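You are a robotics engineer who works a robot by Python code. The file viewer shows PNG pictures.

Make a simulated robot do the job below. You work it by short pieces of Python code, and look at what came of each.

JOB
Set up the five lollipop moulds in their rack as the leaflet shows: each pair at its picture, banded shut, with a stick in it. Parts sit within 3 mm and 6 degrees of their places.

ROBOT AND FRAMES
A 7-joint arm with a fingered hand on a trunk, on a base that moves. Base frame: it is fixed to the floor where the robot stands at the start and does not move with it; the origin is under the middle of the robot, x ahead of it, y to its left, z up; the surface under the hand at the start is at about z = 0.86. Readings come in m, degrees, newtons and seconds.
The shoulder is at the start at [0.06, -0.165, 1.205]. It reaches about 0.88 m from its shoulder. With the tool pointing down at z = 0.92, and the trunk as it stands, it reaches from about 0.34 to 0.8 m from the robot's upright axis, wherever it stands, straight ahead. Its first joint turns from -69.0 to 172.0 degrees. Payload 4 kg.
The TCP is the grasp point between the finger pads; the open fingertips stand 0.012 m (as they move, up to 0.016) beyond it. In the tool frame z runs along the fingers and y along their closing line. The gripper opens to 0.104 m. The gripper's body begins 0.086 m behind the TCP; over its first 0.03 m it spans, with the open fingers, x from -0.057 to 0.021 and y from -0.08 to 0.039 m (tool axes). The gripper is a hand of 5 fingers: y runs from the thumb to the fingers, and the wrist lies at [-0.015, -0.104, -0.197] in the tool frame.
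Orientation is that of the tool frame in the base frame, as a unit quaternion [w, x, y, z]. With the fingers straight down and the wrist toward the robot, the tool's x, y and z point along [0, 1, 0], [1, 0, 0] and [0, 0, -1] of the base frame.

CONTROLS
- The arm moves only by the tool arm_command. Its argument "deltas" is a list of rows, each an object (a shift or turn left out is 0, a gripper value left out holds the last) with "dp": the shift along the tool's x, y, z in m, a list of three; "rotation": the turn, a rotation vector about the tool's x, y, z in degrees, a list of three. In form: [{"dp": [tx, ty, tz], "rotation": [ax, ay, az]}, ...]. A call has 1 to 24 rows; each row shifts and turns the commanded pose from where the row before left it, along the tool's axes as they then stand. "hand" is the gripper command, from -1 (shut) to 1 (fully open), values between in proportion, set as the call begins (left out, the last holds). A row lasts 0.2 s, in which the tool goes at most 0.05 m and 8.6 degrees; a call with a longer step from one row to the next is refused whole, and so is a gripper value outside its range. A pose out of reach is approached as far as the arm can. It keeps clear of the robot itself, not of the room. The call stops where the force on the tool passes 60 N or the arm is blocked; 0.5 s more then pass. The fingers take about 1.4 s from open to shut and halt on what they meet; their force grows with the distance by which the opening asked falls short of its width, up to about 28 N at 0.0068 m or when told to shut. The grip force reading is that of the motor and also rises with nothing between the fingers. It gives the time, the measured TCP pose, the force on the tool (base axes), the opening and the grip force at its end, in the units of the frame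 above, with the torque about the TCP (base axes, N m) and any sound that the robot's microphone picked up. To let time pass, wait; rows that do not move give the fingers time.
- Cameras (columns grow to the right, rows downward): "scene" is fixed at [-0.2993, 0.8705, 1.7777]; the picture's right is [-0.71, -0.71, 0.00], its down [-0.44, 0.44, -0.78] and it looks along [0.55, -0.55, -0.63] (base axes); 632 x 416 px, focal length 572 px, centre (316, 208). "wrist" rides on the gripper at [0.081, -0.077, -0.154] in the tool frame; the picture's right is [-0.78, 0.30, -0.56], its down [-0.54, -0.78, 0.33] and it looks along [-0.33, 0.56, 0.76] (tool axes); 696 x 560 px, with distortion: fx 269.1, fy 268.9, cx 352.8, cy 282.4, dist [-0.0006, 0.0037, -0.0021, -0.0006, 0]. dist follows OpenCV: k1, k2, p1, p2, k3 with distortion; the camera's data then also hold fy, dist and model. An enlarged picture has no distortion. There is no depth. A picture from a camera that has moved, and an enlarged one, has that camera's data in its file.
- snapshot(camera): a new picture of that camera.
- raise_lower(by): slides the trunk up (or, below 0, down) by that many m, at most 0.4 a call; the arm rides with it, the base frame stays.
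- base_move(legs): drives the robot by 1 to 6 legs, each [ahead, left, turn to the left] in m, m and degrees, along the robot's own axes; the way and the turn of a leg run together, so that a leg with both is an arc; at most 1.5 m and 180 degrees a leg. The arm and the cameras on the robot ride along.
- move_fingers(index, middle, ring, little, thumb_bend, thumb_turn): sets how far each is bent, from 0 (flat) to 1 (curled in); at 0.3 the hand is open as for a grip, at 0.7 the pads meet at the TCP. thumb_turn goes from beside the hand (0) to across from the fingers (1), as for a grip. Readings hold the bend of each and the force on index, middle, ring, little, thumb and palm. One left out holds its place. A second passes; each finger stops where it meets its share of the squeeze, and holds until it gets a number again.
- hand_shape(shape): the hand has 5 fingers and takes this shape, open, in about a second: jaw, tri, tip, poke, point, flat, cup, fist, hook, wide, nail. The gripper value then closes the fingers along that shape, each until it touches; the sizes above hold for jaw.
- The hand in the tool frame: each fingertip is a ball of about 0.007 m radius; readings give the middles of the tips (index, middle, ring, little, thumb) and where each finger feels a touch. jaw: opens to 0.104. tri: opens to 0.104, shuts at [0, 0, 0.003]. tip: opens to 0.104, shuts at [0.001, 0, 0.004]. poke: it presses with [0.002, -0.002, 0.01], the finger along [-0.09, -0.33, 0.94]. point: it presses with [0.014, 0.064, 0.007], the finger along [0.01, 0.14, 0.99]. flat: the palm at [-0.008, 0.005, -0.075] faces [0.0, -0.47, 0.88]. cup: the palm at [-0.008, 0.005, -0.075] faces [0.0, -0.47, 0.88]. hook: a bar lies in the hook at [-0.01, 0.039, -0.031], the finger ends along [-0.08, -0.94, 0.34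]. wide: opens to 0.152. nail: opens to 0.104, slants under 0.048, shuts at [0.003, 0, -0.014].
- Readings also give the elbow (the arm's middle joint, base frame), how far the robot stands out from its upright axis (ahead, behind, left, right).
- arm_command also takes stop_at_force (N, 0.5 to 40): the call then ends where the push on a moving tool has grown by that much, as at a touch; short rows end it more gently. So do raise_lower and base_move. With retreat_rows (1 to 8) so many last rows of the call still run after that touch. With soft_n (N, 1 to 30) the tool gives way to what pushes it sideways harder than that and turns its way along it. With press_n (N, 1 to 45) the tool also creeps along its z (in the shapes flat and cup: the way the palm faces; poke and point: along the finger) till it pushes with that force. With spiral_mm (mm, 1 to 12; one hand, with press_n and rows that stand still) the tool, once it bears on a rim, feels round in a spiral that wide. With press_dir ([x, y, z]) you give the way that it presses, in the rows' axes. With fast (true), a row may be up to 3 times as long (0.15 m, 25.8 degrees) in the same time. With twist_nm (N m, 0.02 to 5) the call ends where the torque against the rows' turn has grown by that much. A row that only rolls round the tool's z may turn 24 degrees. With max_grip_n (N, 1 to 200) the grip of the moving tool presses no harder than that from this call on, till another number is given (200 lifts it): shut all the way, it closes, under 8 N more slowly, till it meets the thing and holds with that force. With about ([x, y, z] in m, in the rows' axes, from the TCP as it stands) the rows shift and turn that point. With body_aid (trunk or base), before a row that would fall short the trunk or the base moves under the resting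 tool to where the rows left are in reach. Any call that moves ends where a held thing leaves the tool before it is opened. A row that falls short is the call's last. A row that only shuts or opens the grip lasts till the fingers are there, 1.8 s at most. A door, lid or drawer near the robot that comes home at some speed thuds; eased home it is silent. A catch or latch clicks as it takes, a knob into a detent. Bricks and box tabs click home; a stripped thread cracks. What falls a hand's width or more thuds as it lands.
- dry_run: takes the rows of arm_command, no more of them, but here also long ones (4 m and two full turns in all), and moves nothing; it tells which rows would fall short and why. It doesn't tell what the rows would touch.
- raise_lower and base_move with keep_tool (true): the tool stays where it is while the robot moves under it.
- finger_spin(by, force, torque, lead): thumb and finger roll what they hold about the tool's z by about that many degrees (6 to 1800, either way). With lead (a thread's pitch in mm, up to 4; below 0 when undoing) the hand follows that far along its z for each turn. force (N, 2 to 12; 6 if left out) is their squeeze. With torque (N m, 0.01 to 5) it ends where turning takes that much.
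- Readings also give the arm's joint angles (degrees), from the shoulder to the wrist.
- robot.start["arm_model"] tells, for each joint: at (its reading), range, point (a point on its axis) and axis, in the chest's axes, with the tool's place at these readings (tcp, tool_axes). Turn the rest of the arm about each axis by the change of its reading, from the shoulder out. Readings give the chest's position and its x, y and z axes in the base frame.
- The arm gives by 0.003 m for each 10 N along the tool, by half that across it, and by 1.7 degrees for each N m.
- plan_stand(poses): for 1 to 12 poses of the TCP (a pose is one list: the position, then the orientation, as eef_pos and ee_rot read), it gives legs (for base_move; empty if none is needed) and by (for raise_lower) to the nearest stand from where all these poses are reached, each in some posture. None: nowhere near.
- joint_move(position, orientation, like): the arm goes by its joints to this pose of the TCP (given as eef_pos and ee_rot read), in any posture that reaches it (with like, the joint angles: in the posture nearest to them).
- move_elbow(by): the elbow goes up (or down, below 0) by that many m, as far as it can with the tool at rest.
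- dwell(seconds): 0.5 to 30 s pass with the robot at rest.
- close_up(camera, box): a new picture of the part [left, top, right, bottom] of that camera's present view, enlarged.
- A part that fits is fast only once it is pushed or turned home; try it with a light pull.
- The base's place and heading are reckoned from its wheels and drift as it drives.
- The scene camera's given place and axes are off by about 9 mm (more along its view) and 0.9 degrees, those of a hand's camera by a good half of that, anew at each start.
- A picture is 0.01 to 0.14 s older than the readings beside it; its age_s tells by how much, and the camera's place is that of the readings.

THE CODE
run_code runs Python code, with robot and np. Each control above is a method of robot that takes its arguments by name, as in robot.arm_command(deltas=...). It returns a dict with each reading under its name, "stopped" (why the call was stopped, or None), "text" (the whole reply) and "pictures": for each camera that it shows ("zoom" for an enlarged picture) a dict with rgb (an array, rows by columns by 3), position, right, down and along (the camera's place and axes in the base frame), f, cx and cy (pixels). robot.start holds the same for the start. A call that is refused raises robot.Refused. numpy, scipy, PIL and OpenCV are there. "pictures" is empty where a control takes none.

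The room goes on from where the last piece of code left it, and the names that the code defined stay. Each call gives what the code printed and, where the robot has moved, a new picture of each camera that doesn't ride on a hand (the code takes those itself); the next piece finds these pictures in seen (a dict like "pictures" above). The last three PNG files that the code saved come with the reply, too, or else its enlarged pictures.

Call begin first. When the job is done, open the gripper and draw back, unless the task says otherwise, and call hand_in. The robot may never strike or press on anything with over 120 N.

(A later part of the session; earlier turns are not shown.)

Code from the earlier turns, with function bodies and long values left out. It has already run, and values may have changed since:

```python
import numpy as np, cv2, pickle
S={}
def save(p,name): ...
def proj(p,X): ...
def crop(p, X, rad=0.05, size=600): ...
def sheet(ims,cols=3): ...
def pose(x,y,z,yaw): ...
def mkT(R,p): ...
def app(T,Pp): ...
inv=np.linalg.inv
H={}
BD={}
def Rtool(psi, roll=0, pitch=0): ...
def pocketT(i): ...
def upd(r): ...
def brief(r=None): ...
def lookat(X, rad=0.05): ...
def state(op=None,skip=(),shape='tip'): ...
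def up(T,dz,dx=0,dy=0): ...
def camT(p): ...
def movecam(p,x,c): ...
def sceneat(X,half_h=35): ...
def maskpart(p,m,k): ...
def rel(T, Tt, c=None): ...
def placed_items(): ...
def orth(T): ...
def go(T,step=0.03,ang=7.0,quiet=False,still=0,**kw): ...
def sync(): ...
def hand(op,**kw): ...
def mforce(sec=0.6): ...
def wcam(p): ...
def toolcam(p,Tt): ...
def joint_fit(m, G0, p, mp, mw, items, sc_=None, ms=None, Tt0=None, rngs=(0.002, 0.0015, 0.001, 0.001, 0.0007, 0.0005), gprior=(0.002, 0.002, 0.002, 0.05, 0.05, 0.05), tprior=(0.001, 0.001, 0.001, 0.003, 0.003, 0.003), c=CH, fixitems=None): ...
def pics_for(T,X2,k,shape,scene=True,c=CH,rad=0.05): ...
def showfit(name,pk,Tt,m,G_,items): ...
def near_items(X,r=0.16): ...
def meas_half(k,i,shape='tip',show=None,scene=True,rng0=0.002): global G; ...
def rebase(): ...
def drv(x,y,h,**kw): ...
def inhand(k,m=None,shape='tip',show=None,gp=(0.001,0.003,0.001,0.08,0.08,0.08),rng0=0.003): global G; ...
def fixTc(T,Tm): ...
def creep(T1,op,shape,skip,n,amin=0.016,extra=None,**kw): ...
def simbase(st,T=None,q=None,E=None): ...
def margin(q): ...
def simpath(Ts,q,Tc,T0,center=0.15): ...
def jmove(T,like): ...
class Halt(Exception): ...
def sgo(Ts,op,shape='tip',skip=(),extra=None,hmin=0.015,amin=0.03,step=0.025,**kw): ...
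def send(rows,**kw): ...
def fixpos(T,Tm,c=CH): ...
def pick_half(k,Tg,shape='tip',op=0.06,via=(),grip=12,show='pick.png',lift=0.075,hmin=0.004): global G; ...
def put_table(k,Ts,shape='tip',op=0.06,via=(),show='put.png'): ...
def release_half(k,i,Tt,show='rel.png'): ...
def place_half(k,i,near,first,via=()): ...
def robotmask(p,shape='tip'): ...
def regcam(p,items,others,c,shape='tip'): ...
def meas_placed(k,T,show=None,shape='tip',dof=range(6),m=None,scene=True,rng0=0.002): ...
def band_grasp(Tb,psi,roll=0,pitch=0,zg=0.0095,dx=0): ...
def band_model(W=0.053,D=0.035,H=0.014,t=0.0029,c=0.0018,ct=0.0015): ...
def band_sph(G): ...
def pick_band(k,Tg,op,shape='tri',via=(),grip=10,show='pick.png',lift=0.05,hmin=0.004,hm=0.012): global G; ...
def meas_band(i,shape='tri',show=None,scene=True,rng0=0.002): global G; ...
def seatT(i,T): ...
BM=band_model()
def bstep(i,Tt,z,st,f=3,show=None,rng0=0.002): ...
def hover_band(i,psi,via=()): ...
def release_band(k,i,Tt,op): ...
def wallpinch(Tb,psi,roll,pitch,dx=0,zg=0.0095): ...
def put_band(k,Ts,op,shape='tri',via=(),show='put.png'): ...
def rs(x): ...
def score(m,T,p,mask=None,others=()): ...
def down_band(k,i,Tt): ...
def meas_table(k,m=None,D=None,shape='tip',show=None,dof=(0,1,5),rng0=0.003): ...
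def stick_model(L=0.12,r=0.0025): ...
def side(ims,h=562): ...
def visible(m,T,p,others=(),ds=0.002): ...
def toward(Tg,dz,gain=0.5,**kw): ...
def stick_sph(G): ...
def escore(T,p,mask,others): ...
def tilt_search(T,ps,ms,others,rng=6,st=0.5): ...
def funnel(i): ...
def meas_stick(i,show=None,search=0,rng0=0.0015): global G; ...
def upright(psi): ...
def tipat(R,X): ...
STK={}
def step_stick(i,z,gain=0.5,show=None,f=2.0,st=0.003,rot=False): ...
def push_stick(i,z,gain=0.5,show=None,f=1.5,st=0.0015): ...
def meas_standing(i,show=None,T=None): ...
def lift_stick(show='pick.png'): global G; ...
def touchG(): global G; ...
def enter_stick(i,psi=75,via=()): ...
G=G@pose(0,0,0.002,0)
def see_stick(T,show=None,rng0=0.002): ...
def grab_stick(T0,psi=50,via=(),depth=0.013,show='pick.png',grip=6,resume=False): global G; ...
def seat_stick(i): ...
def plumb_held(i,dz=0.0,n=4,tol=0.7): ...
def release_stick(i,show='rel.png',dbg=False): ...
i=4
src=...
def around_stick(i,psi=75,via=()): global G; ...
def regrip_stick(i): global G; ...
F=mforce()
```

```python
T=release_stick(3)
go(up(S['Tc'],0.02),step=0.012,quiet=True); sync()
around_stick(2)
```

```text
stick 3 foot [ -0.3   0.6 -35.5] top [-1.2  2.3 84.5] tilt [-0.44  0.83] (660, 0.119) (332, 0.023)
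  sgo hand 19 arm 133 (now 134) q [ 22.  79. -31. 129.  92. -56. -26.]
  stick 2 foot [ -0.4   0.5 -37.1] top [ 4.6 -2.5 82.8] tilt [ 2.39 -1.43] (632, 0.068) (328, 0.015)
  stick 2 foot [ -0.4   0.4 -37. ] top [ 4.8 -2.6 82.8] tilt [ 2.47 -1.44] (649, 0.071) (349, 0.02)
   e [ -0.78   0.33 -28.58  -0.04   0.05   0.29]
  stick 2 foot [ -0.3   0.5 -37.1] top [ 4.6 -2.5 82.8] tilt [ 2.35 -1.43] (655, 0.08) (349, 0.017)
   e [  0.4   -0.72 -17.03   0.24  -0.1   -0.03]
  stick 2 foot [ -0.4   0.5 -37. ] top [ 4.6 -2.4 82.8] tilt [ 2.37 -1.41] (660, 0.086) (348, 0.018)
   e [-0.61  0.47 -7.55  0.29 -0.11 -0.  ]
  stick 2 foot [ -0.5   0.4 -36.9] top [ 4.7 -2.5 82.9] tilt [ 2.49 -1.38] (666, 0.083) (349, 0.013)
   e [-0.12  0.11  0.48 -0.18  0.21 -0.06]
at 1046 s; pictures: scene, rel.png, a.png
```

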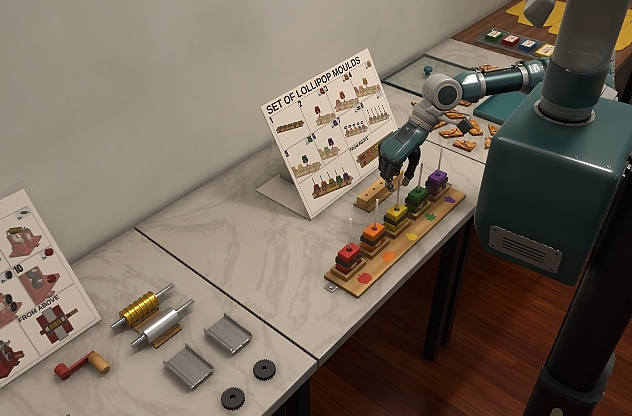

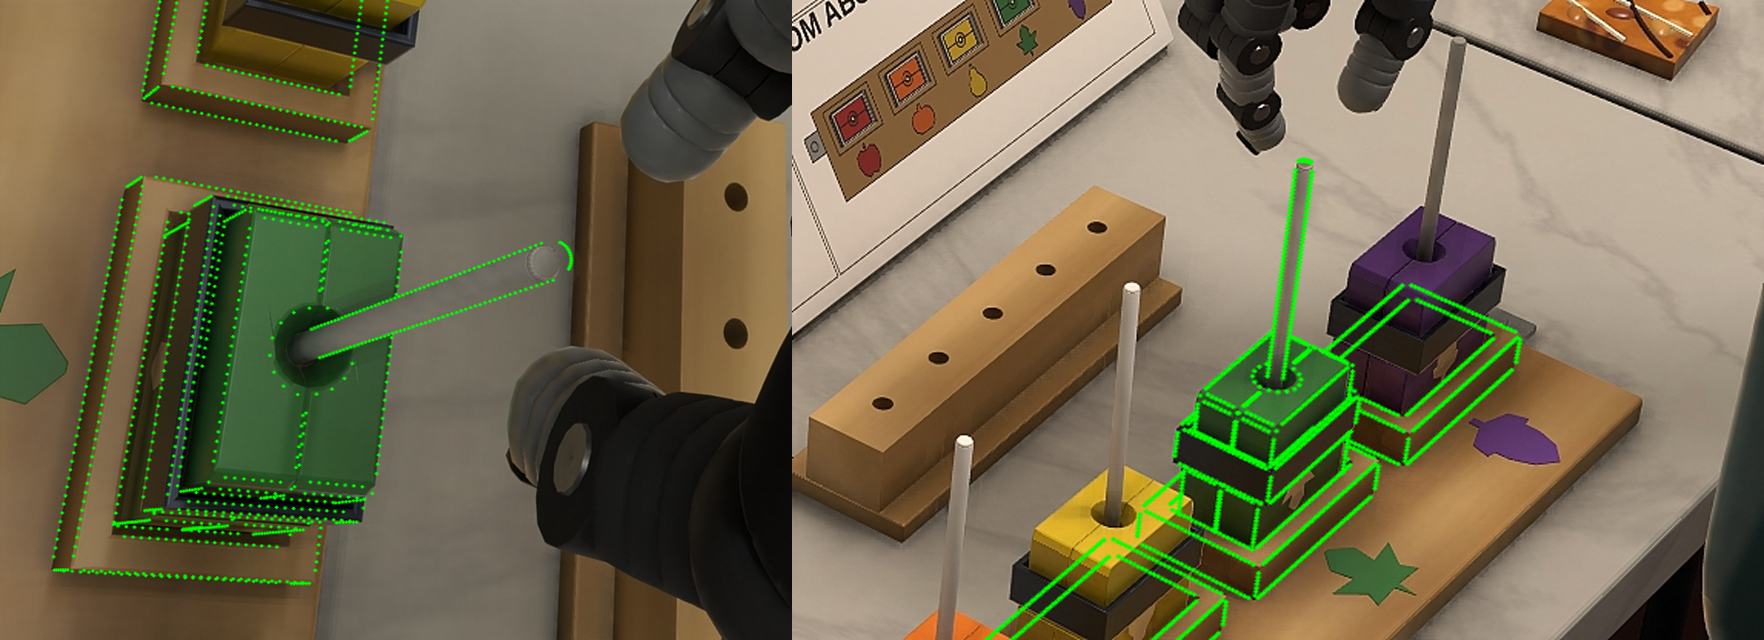

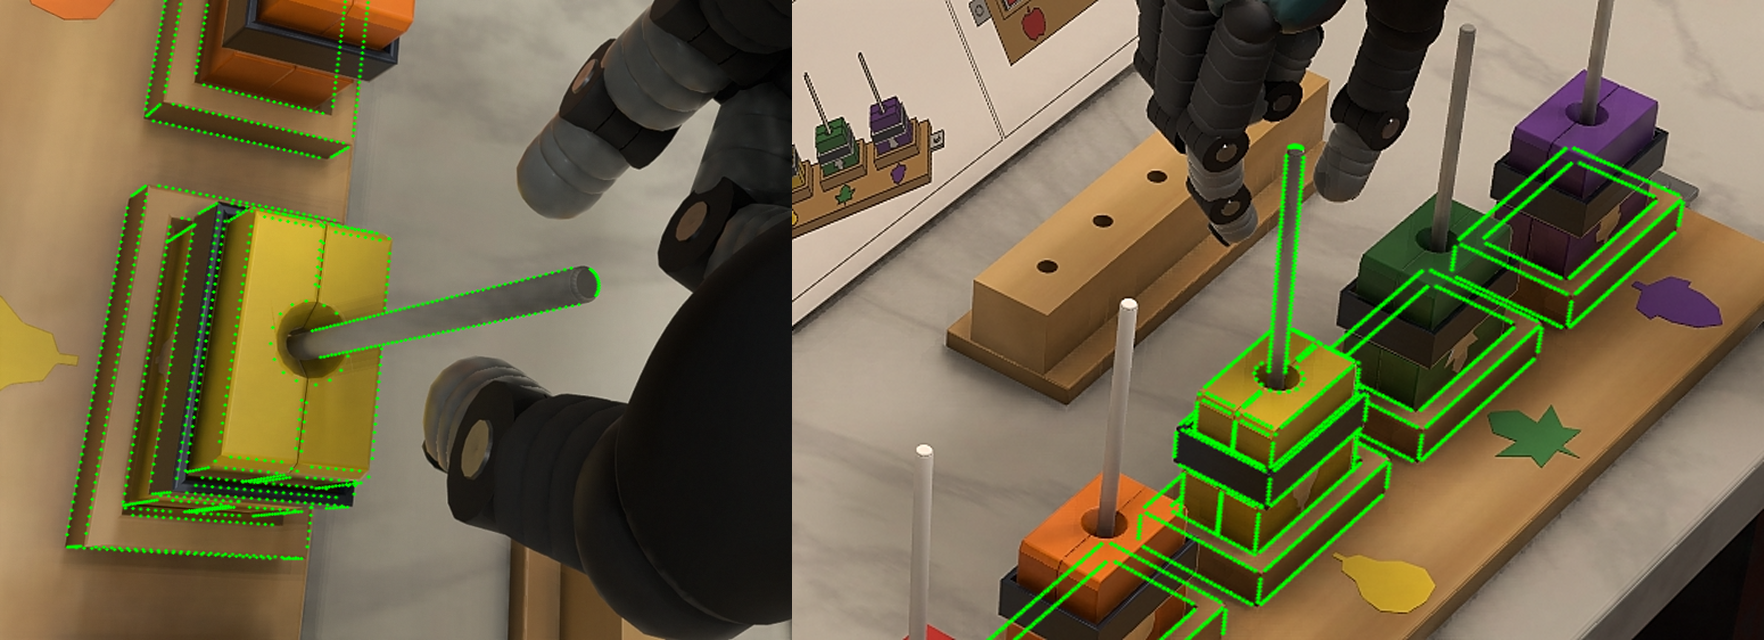

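```python
regrip_stick(2); print(mforce())
T=plumb_held(2,tol=0.6); F=mforce(); print(F)
T=release_stick(2)
```

```text
t 1049.5 p [ 288.    -0.8 1000.7] psi 75.0 z [ 0.003  0.004 -1.   ] F [0.6, -0.3, -0.2] open 0.0001 ff [8.0, 0.0, 0.1, 0.0, 7.9, 0.1]  
[0.002, 0.0035, 0.0039] [-0.0003, -0.0115, 0.0035] [[0.0017, -0.001, 0.0034], None, None, None, [-0.0003, -0.0059, 0.0021]]
  stick 2 foot [ -0.6   0.8 -36.5] top [ 3.7 -3.6 83.3] tilt [ 2.02 -2.12] (667, 0.071) (270, 0.022)
[-0.01 -0.04  0.29]
  tip [ -0.4   0.7 -36.5] tilt [ 0.14 -0.33] pinch in tool [ 2.4 -3.4  1.8] (662, 0.085) (271, 0.031) F [0.0, 0.5, -0.8] ff 7.7 7.6 ix 0.0022
[0.07 0.07 0.22]
  stick 2 foot [ -0.1   0.4 -37.2] top [ 0.2  0.3 82.8] tilt [ 0.13 -0.05] (649, 0.076) (346, 0.017)
at 1056 s; pictures: scene, b.png, a.png, rel.png
```

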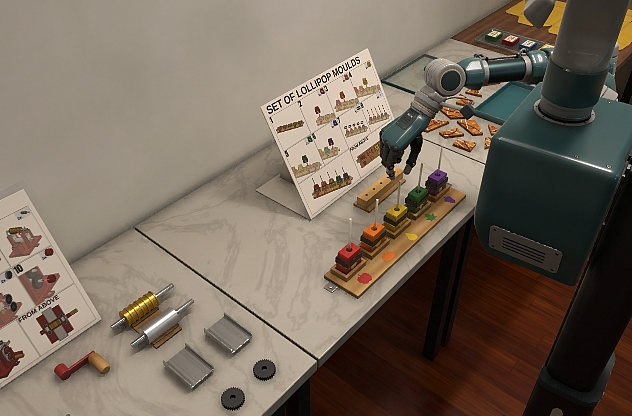

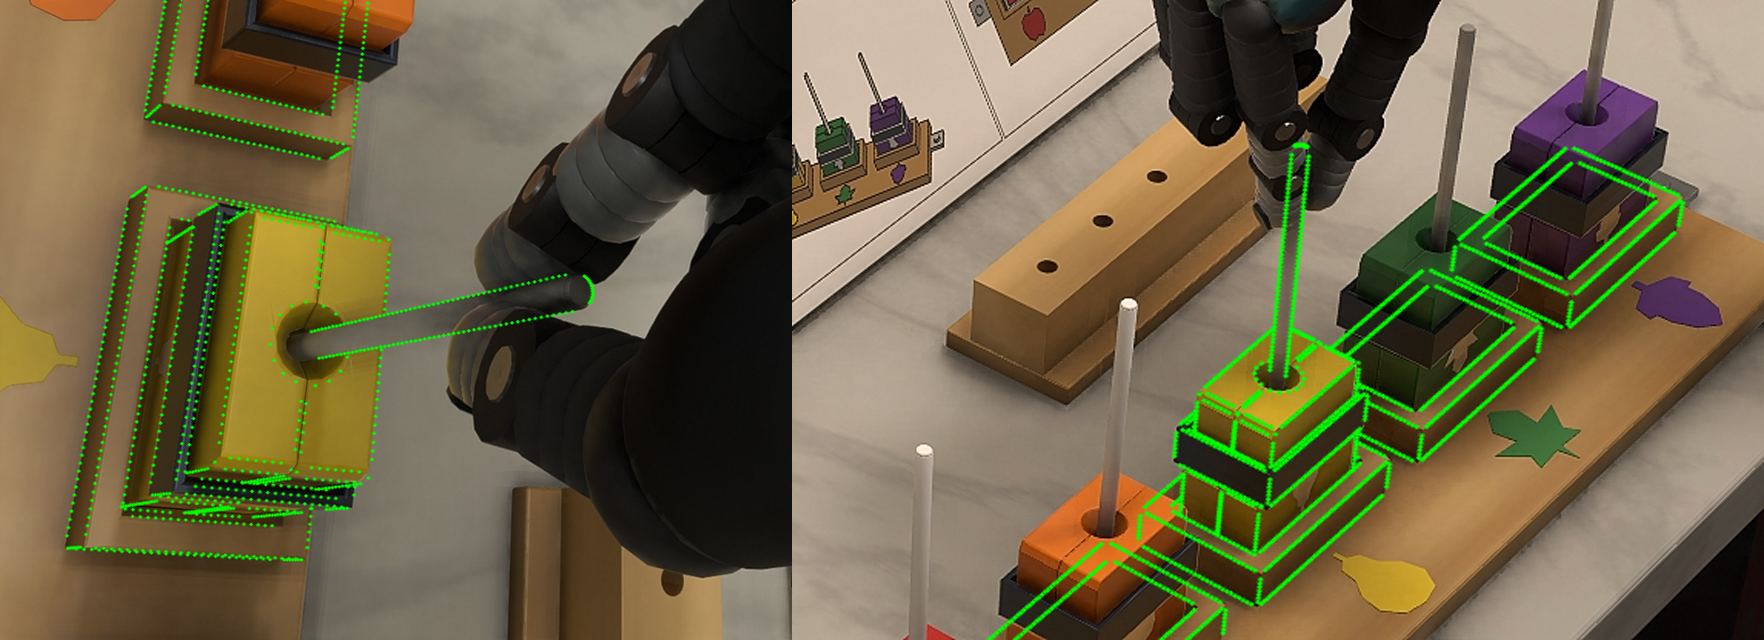

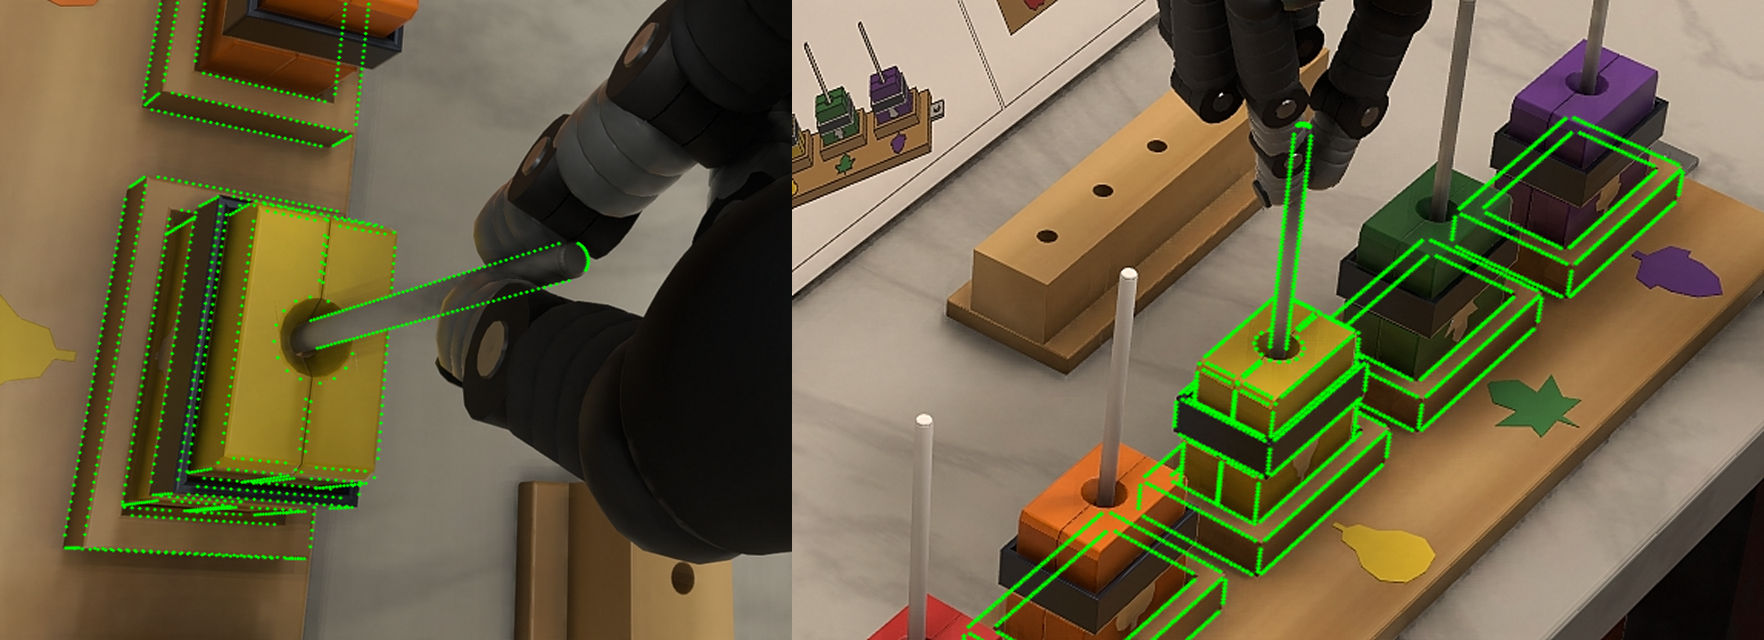

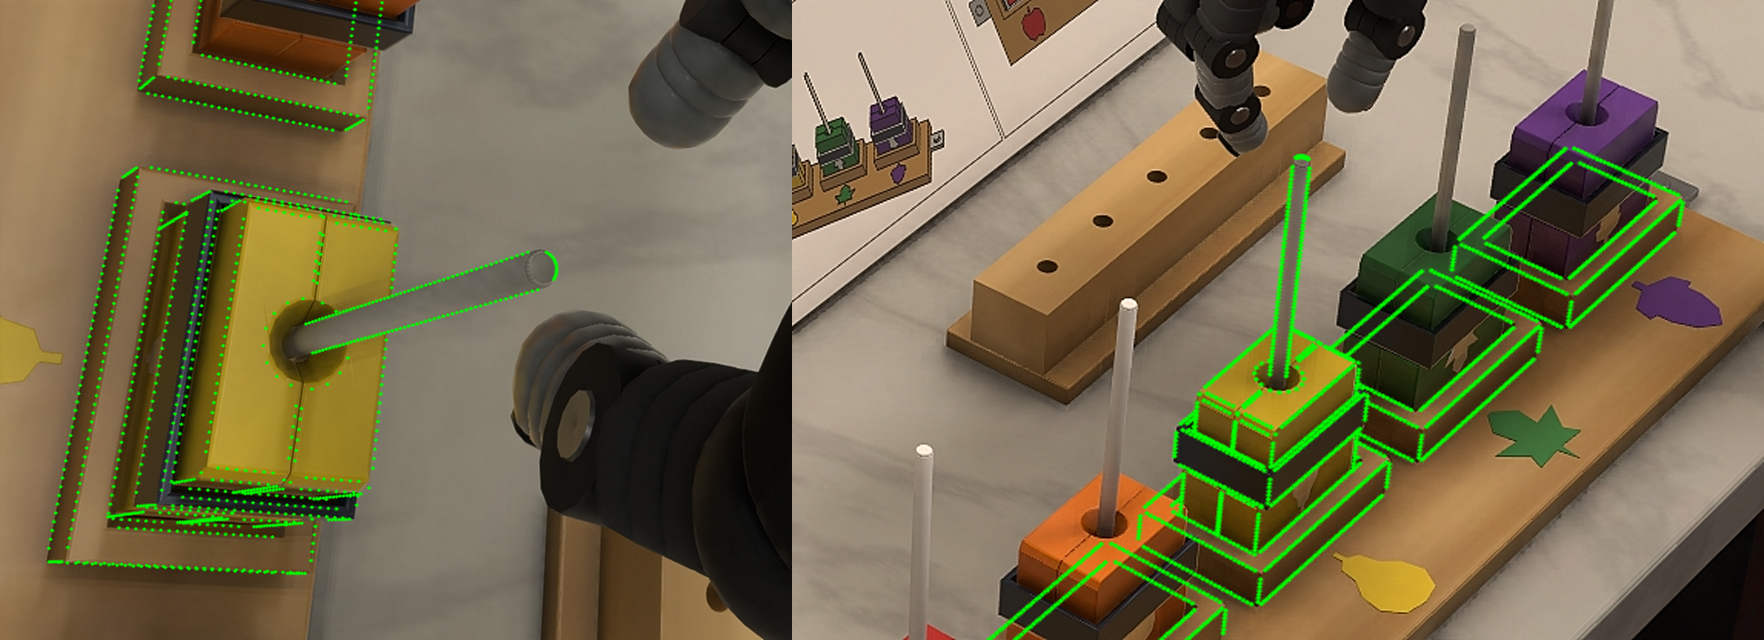

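```python
go(up(S['Tc'],0.02),step=0.012,quiet=True); sync()
around_stick(0)
regrip_stick(0); print(mforce())
T=plumb_held(0,tol=0.6); F=mforce(); print(F)
T=release_stick(0)
```

```text
sgo hand 19 arm 90 (now 92) q [ 41.  41. -48. 130.  62. -78.   4.]
  stick 0 foot [ -0.5   0.6 -36. ] top [ 3.  -2.  83.9] tilt [ 1.67 -1.25] (556, 0.11) (343, 0.017)
  stick 0 foot [ -0.3   0.4 -36.2] top [ 3.2 -2.2 83.8] tilt [ 1.68 -1.22] (556, 0.09) (342, 0.011)
   e [ -0.97   1.01 -28.78  -0.22   0.06  -0.01]
  stick 0 foot [ -0.5   0.5 -35.9] top [ 3.  -1.9 84.1] tilt [ 1.66 -1.17] (559, 0.113) (352, 0.021)
   e [  0.63  -0.25 -17.14  -0.12   0.05   0.08]
  stick 0 foot [ -0.5   0.6 -35.5] top [ 2.5 -1.4 84.5] tilt [ 1.39 -0.98] (549, 0.126) (352, 0.021)
   e [-0.31  0.63 -7.46  0.72 -0.34  0.1 ]
  stick 0 foot [ -0.5   0.6 -35.7] top [ 2.7 -1.7 84.2] tilt [ 1.52 -1.11] (559, 0.104) (352, 0.024)
   e [ 0.28  0.19  0.03 -0.09  0.13  0.02]
t 1066.0 p [273.9 177.2 999.9] psi 75.0 z [-0.002  0.016 -1.   ] F [-0.1, 1.2, 0.9] open 0.0 ff [7.1, 0.0, 0.0, 0.1, 6.7, 0.1]  
[0.0022, 0.0032, 0.0035] [0.0011, -0.0106, 0.003] [[-0.0001, -0.0008, 0.0041], None, None, None, [-0.001, -0.0058, 0.0035]]
  stick 0 foot [ -0.7   1.1 -36.2] top [ 3.4 -3.9 83.7] tilt [ 2.   -2.36] (557, 0.109) (276, 0.025)
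[-0.01  0.56 -0.02]
  tip [ -0.8   0.6 -35.9] tilt [ 1.36 -0.95] pinch in tool [-0.5 -2.9  3. ] (554, 0.131) (283, 0.034) F [0.3, -0.1, -0.8] ff 7.0 6.9 ix 0.0022
  tip [ -0.8  -0.3 -35.7] tilt [-0.11  0.25] pinch in tool [-0.2 -3.2  2.7] (558, 0.121) (278, 0.033) F [0.1, 0.0, 0.8] ff 7.1 6.7 ix 0.0022
[ 0.05 -0.01  0.16]
  stick 0 foot [ -0.5   0.4 -36.3] top [-0.7  1.1 83.7] tilt [-0.14  0.34] (559, 0.106) (345, 0.023)
at 1073 s; pictures: scene, b.png, a.png, rel.png
```

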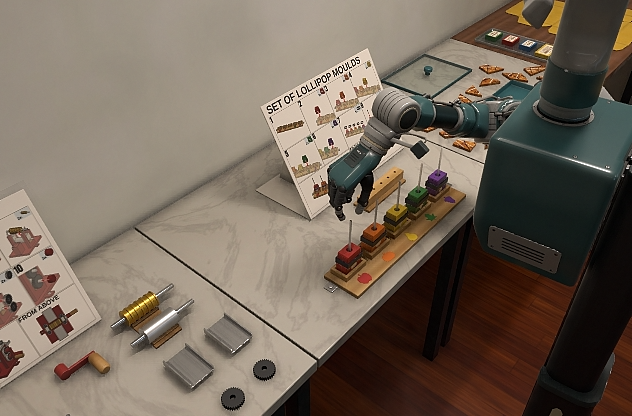

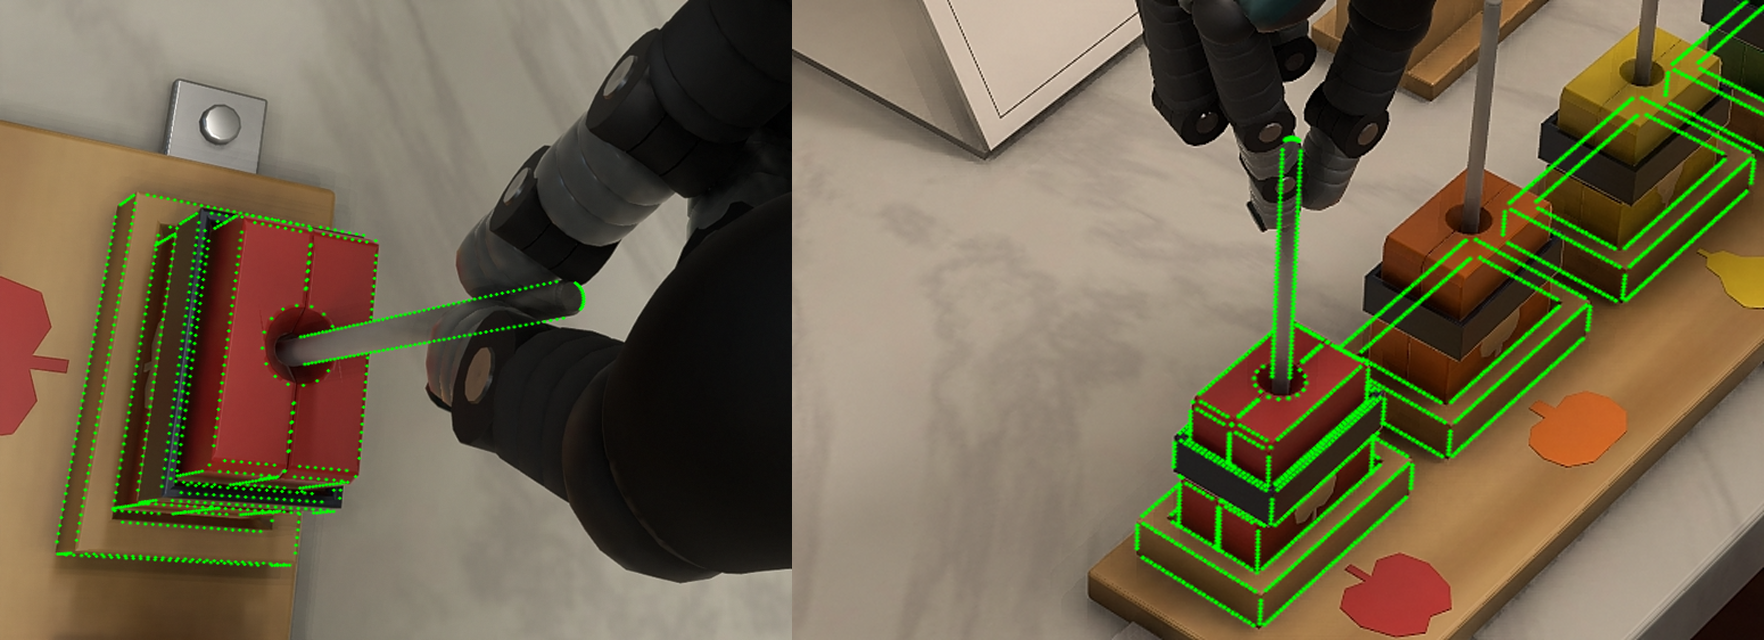

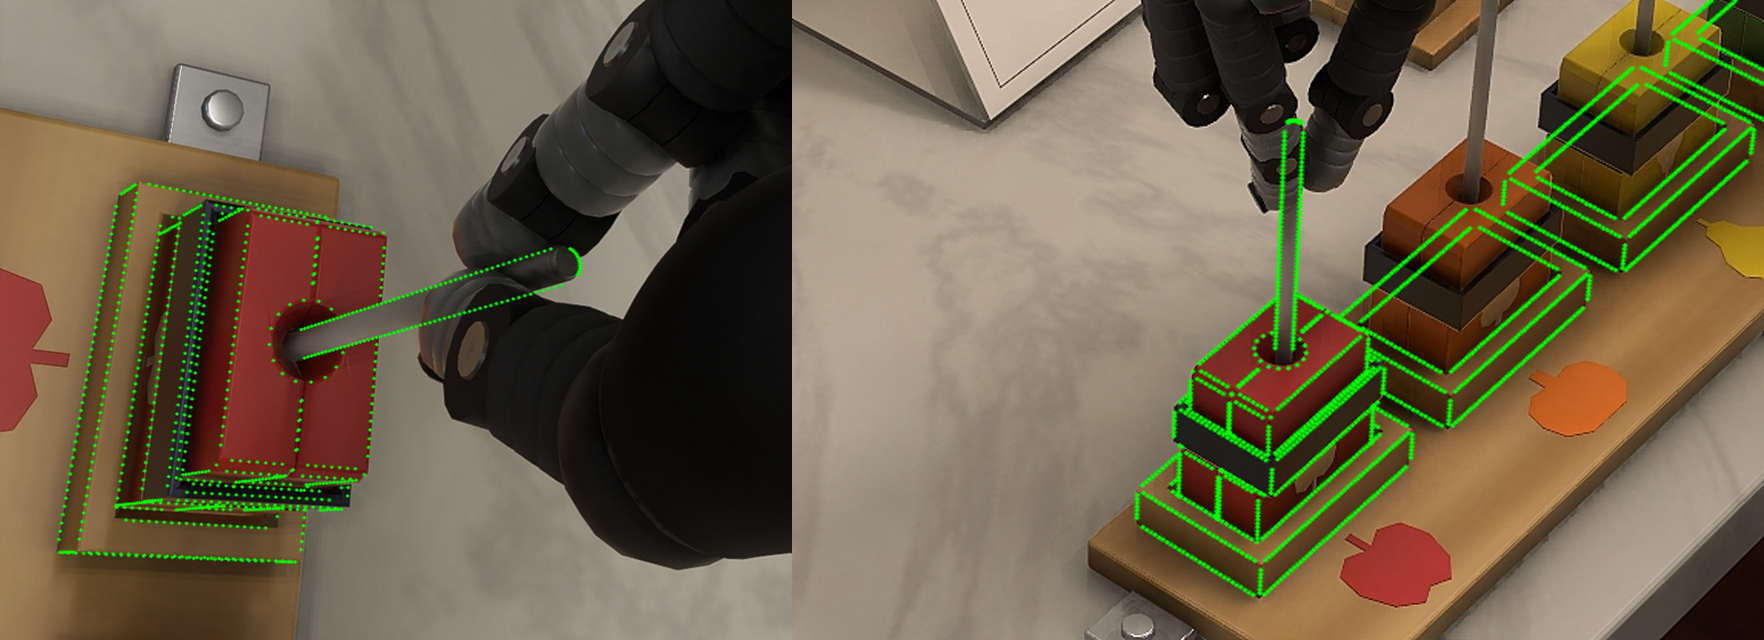

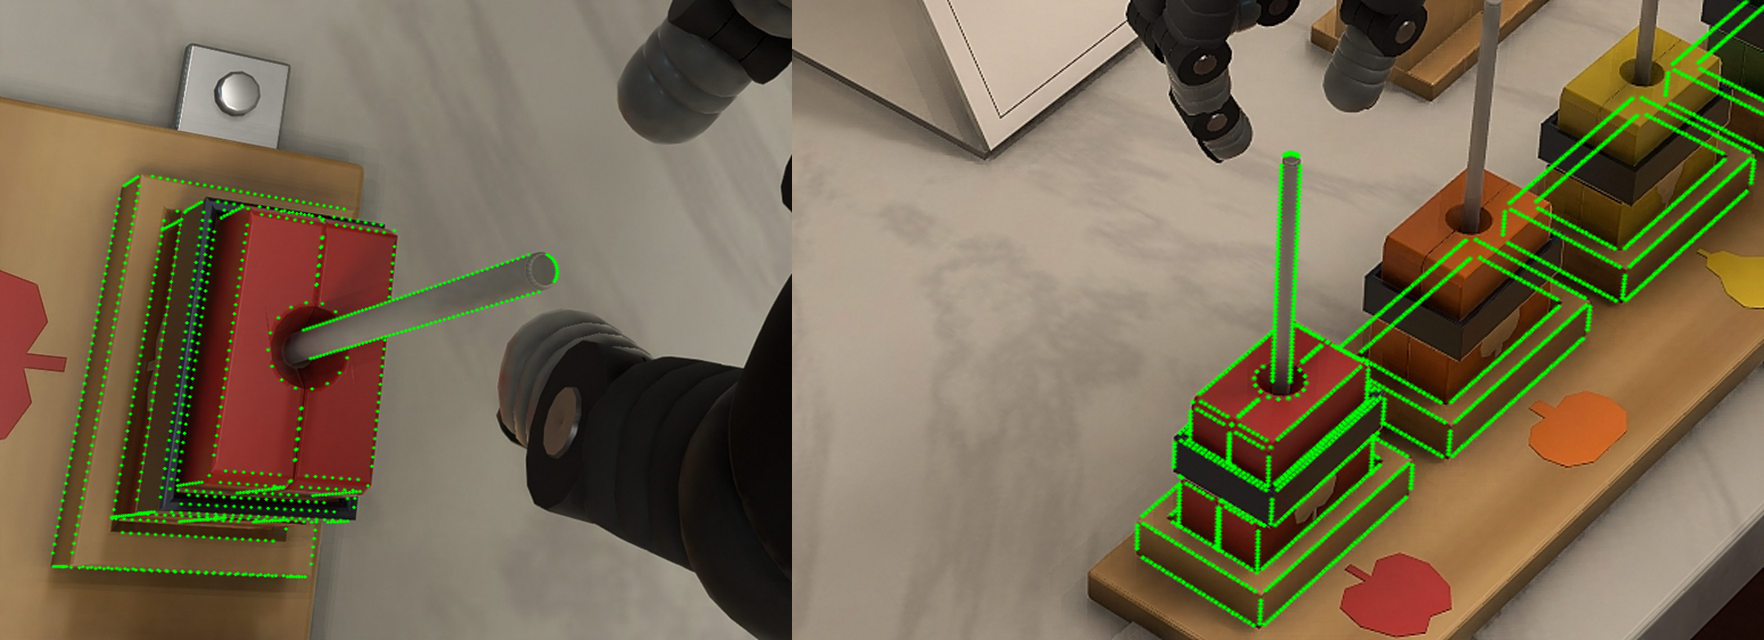

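```python
go(up(S['Tc'],0.025),step=0.012,quiet=True); sync()
ims=[]
for i in range(5):
    f=funnel(i); sgo([mkT(Rtool(70),[f[0]-0.012,f[1],1.055])],0.024,hmin=0.015); sync()
    print('pocket',i); meas_standing(i)
    for k,T0 in list(H.items()):
        if np.linalg.norm(T0[:2,3]-f[:2])<0.02:
            T=meas_placed(k,T0); Tt=pocketT(i) if T0[:3,0]@pocketT(i)[:3,0]>0 else pocketT(i)@pose(0,0,0,180); H[k]=T; print('  ',k,rel(T,Tt),S['mi'][1])
    for k,T0 in list(BD.items()):
        if np.linalg.norm(T0[:2,3]-f[:2])<0.02:
            T=meas_placed(k,T0,m=BM); BD[k]=T; print('  ',k,rel(T,seatT(i,T)),S['mi'][1])
    pz=lookat([f-[0,0,0.02]],0.055); ims.append(crop(pz,f-[0,0,0.022],0.05,420)['rgb'])
save(sheet(ims,3),'a.png')
```

```text
sgo hand 30 arm 90 (now 91) q [ 40.  41. -48. 135.  58. -80.  12.]
pocket 0
  stick 0 foot [ -0.4   0.4 -37.7] top [ 0.1 -0.1 82.3] tilt [ 0.24 -0.23] (547, 0.141) (333, 0.025)
   redA [ 0.17  0.19 -0.1  -0.04 -0.07  0.82] (387, 0.051)
   redB [ 0.09  0.15  0.15  0.23 -0.11 -0.24] (343, 0.027)
   b5 [ 0.15  0.07 -0.31  0.1  -0.99  1.27] (503, 0.078)
  sgo hand 28 arm 102 (now 150) q [ 32.  60. -38. 138.  70. -70.   2.]
pocket 1
  stick 1 foot [  0.2   0.3 -36.6] top [-1.4 -0.9 83.4] tilt [-0.77 -0.57] (664, 0.108) (350, 0.015)
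   orB [-0.02  0.3   0.01  0.28  0.47  0.95] (382, 0.029)
   orA [0.03 0.15 0.32 0.24 0.16 0.23] (344, 0.023)
   b1 [-0.57  0.39  0.14  0.77  1.08  1.93] (509, 0.087)
  sgo hand 29 arm 147 (now 146) q [ 20.  85. -30. 135.  89. -50. -17.]
pocket 2
  stick 2 foot [ -0.1   0.4 -37.3] top [ 0.2  0.3 82.7] tilt [ 0.11 -0.08] (664, 0.102) (348, 0.016)
   yelA [-0.04  0.16 -0.11  0.13  0.28 -0.1 ] (390, 0.034)
   yelB [ 0.15 -0.89 -0.21 -0.68 -0.51  0.32] (356, 0.039)
   b4 [ 0.02  0.57  0.47 -0.46  0.74 -0.  ] (512, 0.063)
  sgo hand 28 arm 146 (now 150) q [ 21. 104. -41. 128. 119. -38. -50.]
pocket 3
  stick 3 foot [ -0.    0.3 -37.6] top [ 0.4 -0.3 82.4] tilt [ 0.19 -0.29] (642, 0.12) (340, 0.018)
   grB [-0.32  0.49 -0.06 -0.04  0.64  0.5 ] (347, 0.034)
   grA [ 0.24 -0.31  0.33 -0.19  0.34 -0.2 ] (334, 0.022)
   b2 [ 0.14  0.73  0.4   0.11 -1.33  0.56] (496, 0.078)
  sgo hand 30 arm 147 (now 160) q [ 31. 110. -55. 116. 137. -44. -75.]
pocket 4
  stick 4 foot [  0.   -0.1 -35.5] top [-0.  -0.1 84.5] tilt [-0.03  0.  ] (697, 0.101) (353, 0.018)
   puA [-0.1  -0.19  0.12  0.28 -0.22  0.23] (319, 0.022)
   puB [ 0.16  0.3  -0.24  0.1   0.4   0.47] (381, 0.029)
   b3 [-0.13  0.03  0.48  0.88  0.69  0.56] (514, 0.082)
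at 1080 s; pictures: scene, a.png
```

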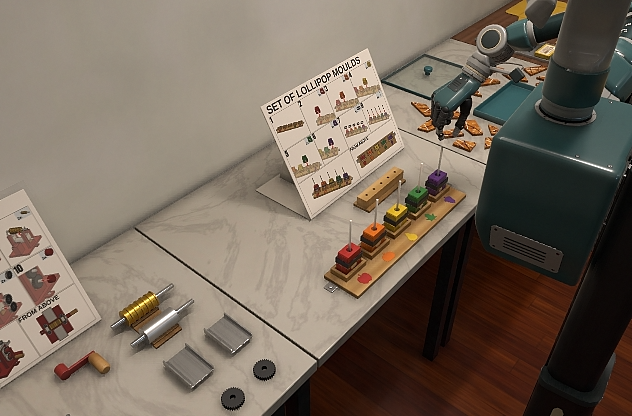

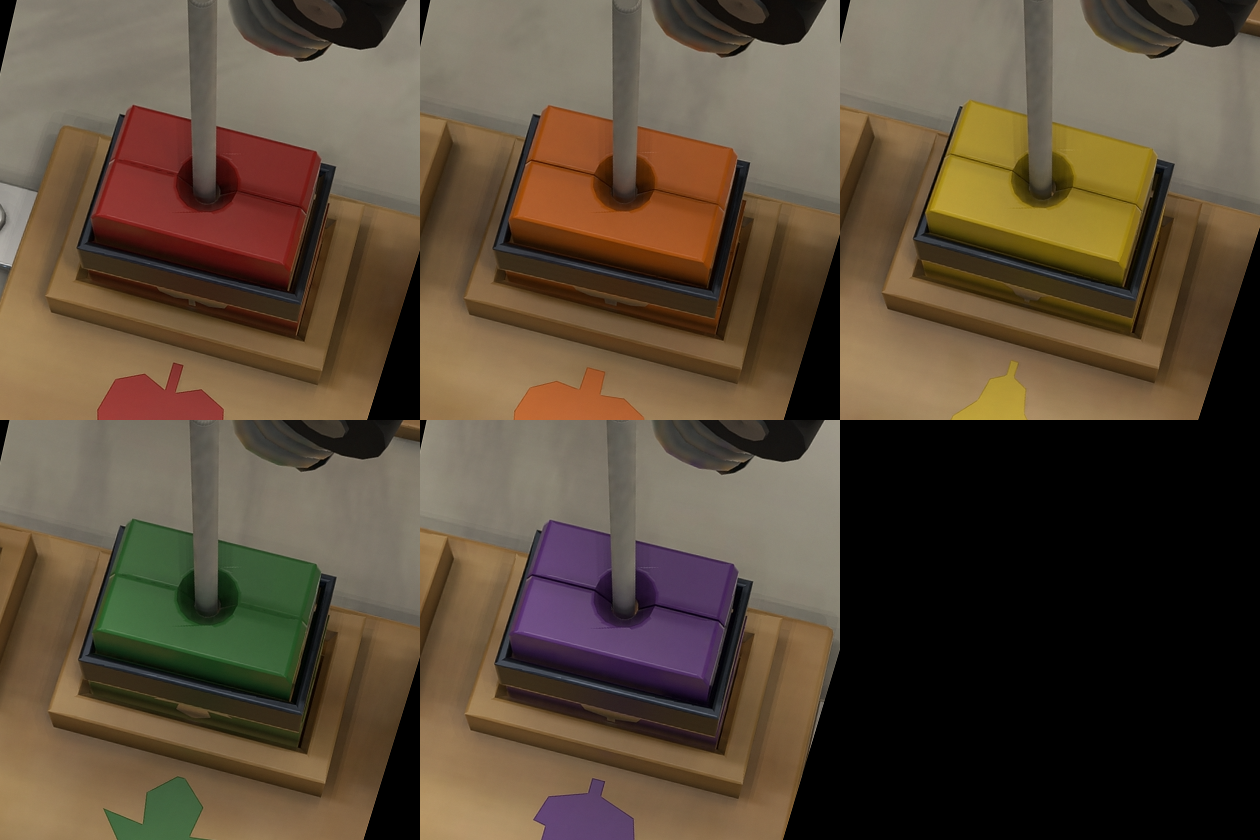

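```python
sgo([up(S['Tc'],0.06),up(S['Tc'],0.13,0.0,-0.06)],0.024,hmin=0.02)
upd(robot.hand_shape(shape='jaw')); r=send([{}],hand=1,max_grip_n=200); r=upd(robot.dwell(seconds=3)); brief(); state(shape='tri')
z=robot.close_up(camera='scene',box=[305,135,495,305])['pictures']['zoom']; save(cv2.resize(z['rgb'],None,fx=2,fy=2,interpolation=cv2.INTER_CUBIC),'a.png')
ims=[]
for i in range(5):
    f=funnel(i); s=sceneat(f+[0,0,0.015],42); c=crop(s,f+[0,0,0.015],0.075,520); im=c['rgb'].copy()
    u,v=proj(c,f+[0,0,0.0825])[0]; cv2.line(im,(int(u)-30,int(v)),(int(u)-14,int(v)),(0,255,0),1); cv2.line(im,(int(u)+14,int(v)),(int(u)+30,int(v)),(0,255,0),1); cv2.line(im,(int(u),int(v)-30),(int(u),int(v)-14),(0,255,0),1)
    ims.append(im[:,110:410])
save(np.hstack(ims),'b.png')
```

```text
sgo hand 41 arm 170 (now 301) q [ 37. 119. -46. 107. 147. -67. -76.]
t 1086.4 p [ 282.9 -239.4 1184.1] psi 70.0 z [-0.    -0.002 -1.   ] F [-0.1, -0.5, 0.0] open 0.0982 ff [0.0, 0.0, 0.0, 0.1, 0.0, 0.0]  
q [ 37.3 118.9 -46.  106.7 146.8 -66.6 -76.4] hand [('s4', 156, 0), ('s3', 181, 0), ('sticks', 211, 10)] arm [('s4', 301, 16), ('s3', 344, 16)]
at 1086 s; pictures: scene, a.png, b.png
```

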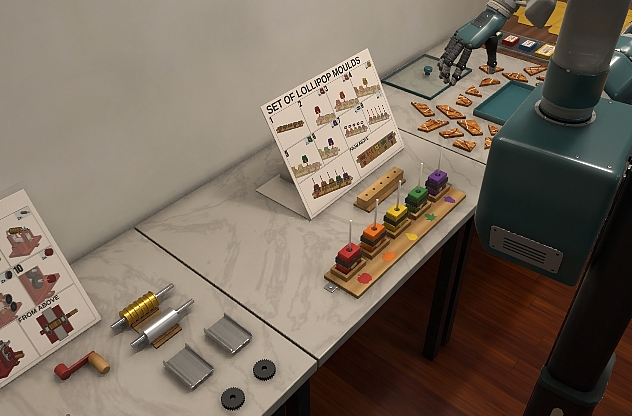

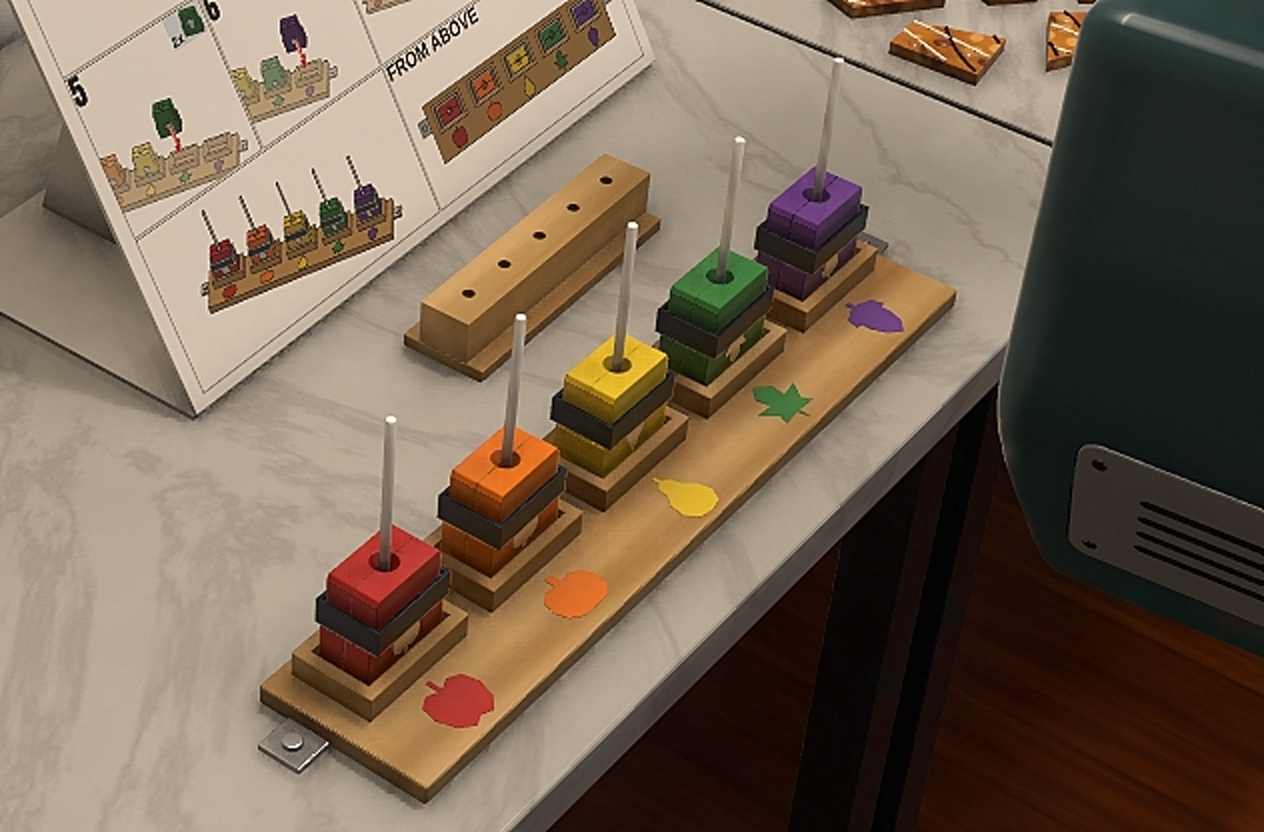

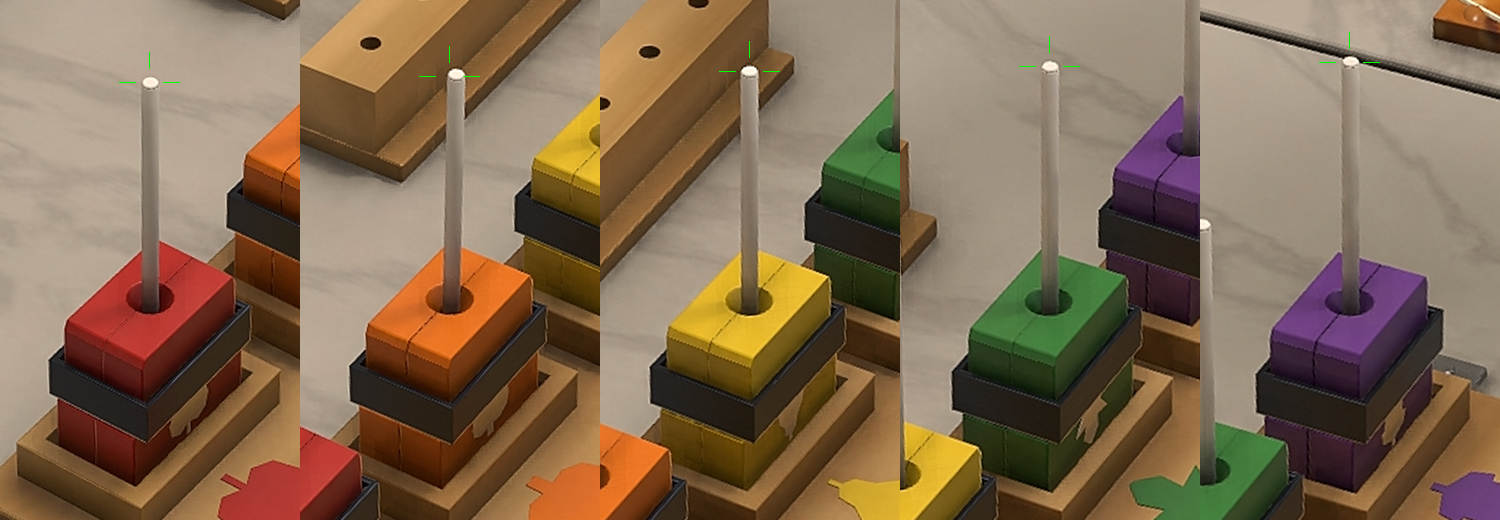

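Request:
hand_in()

```text
Handed in.
```

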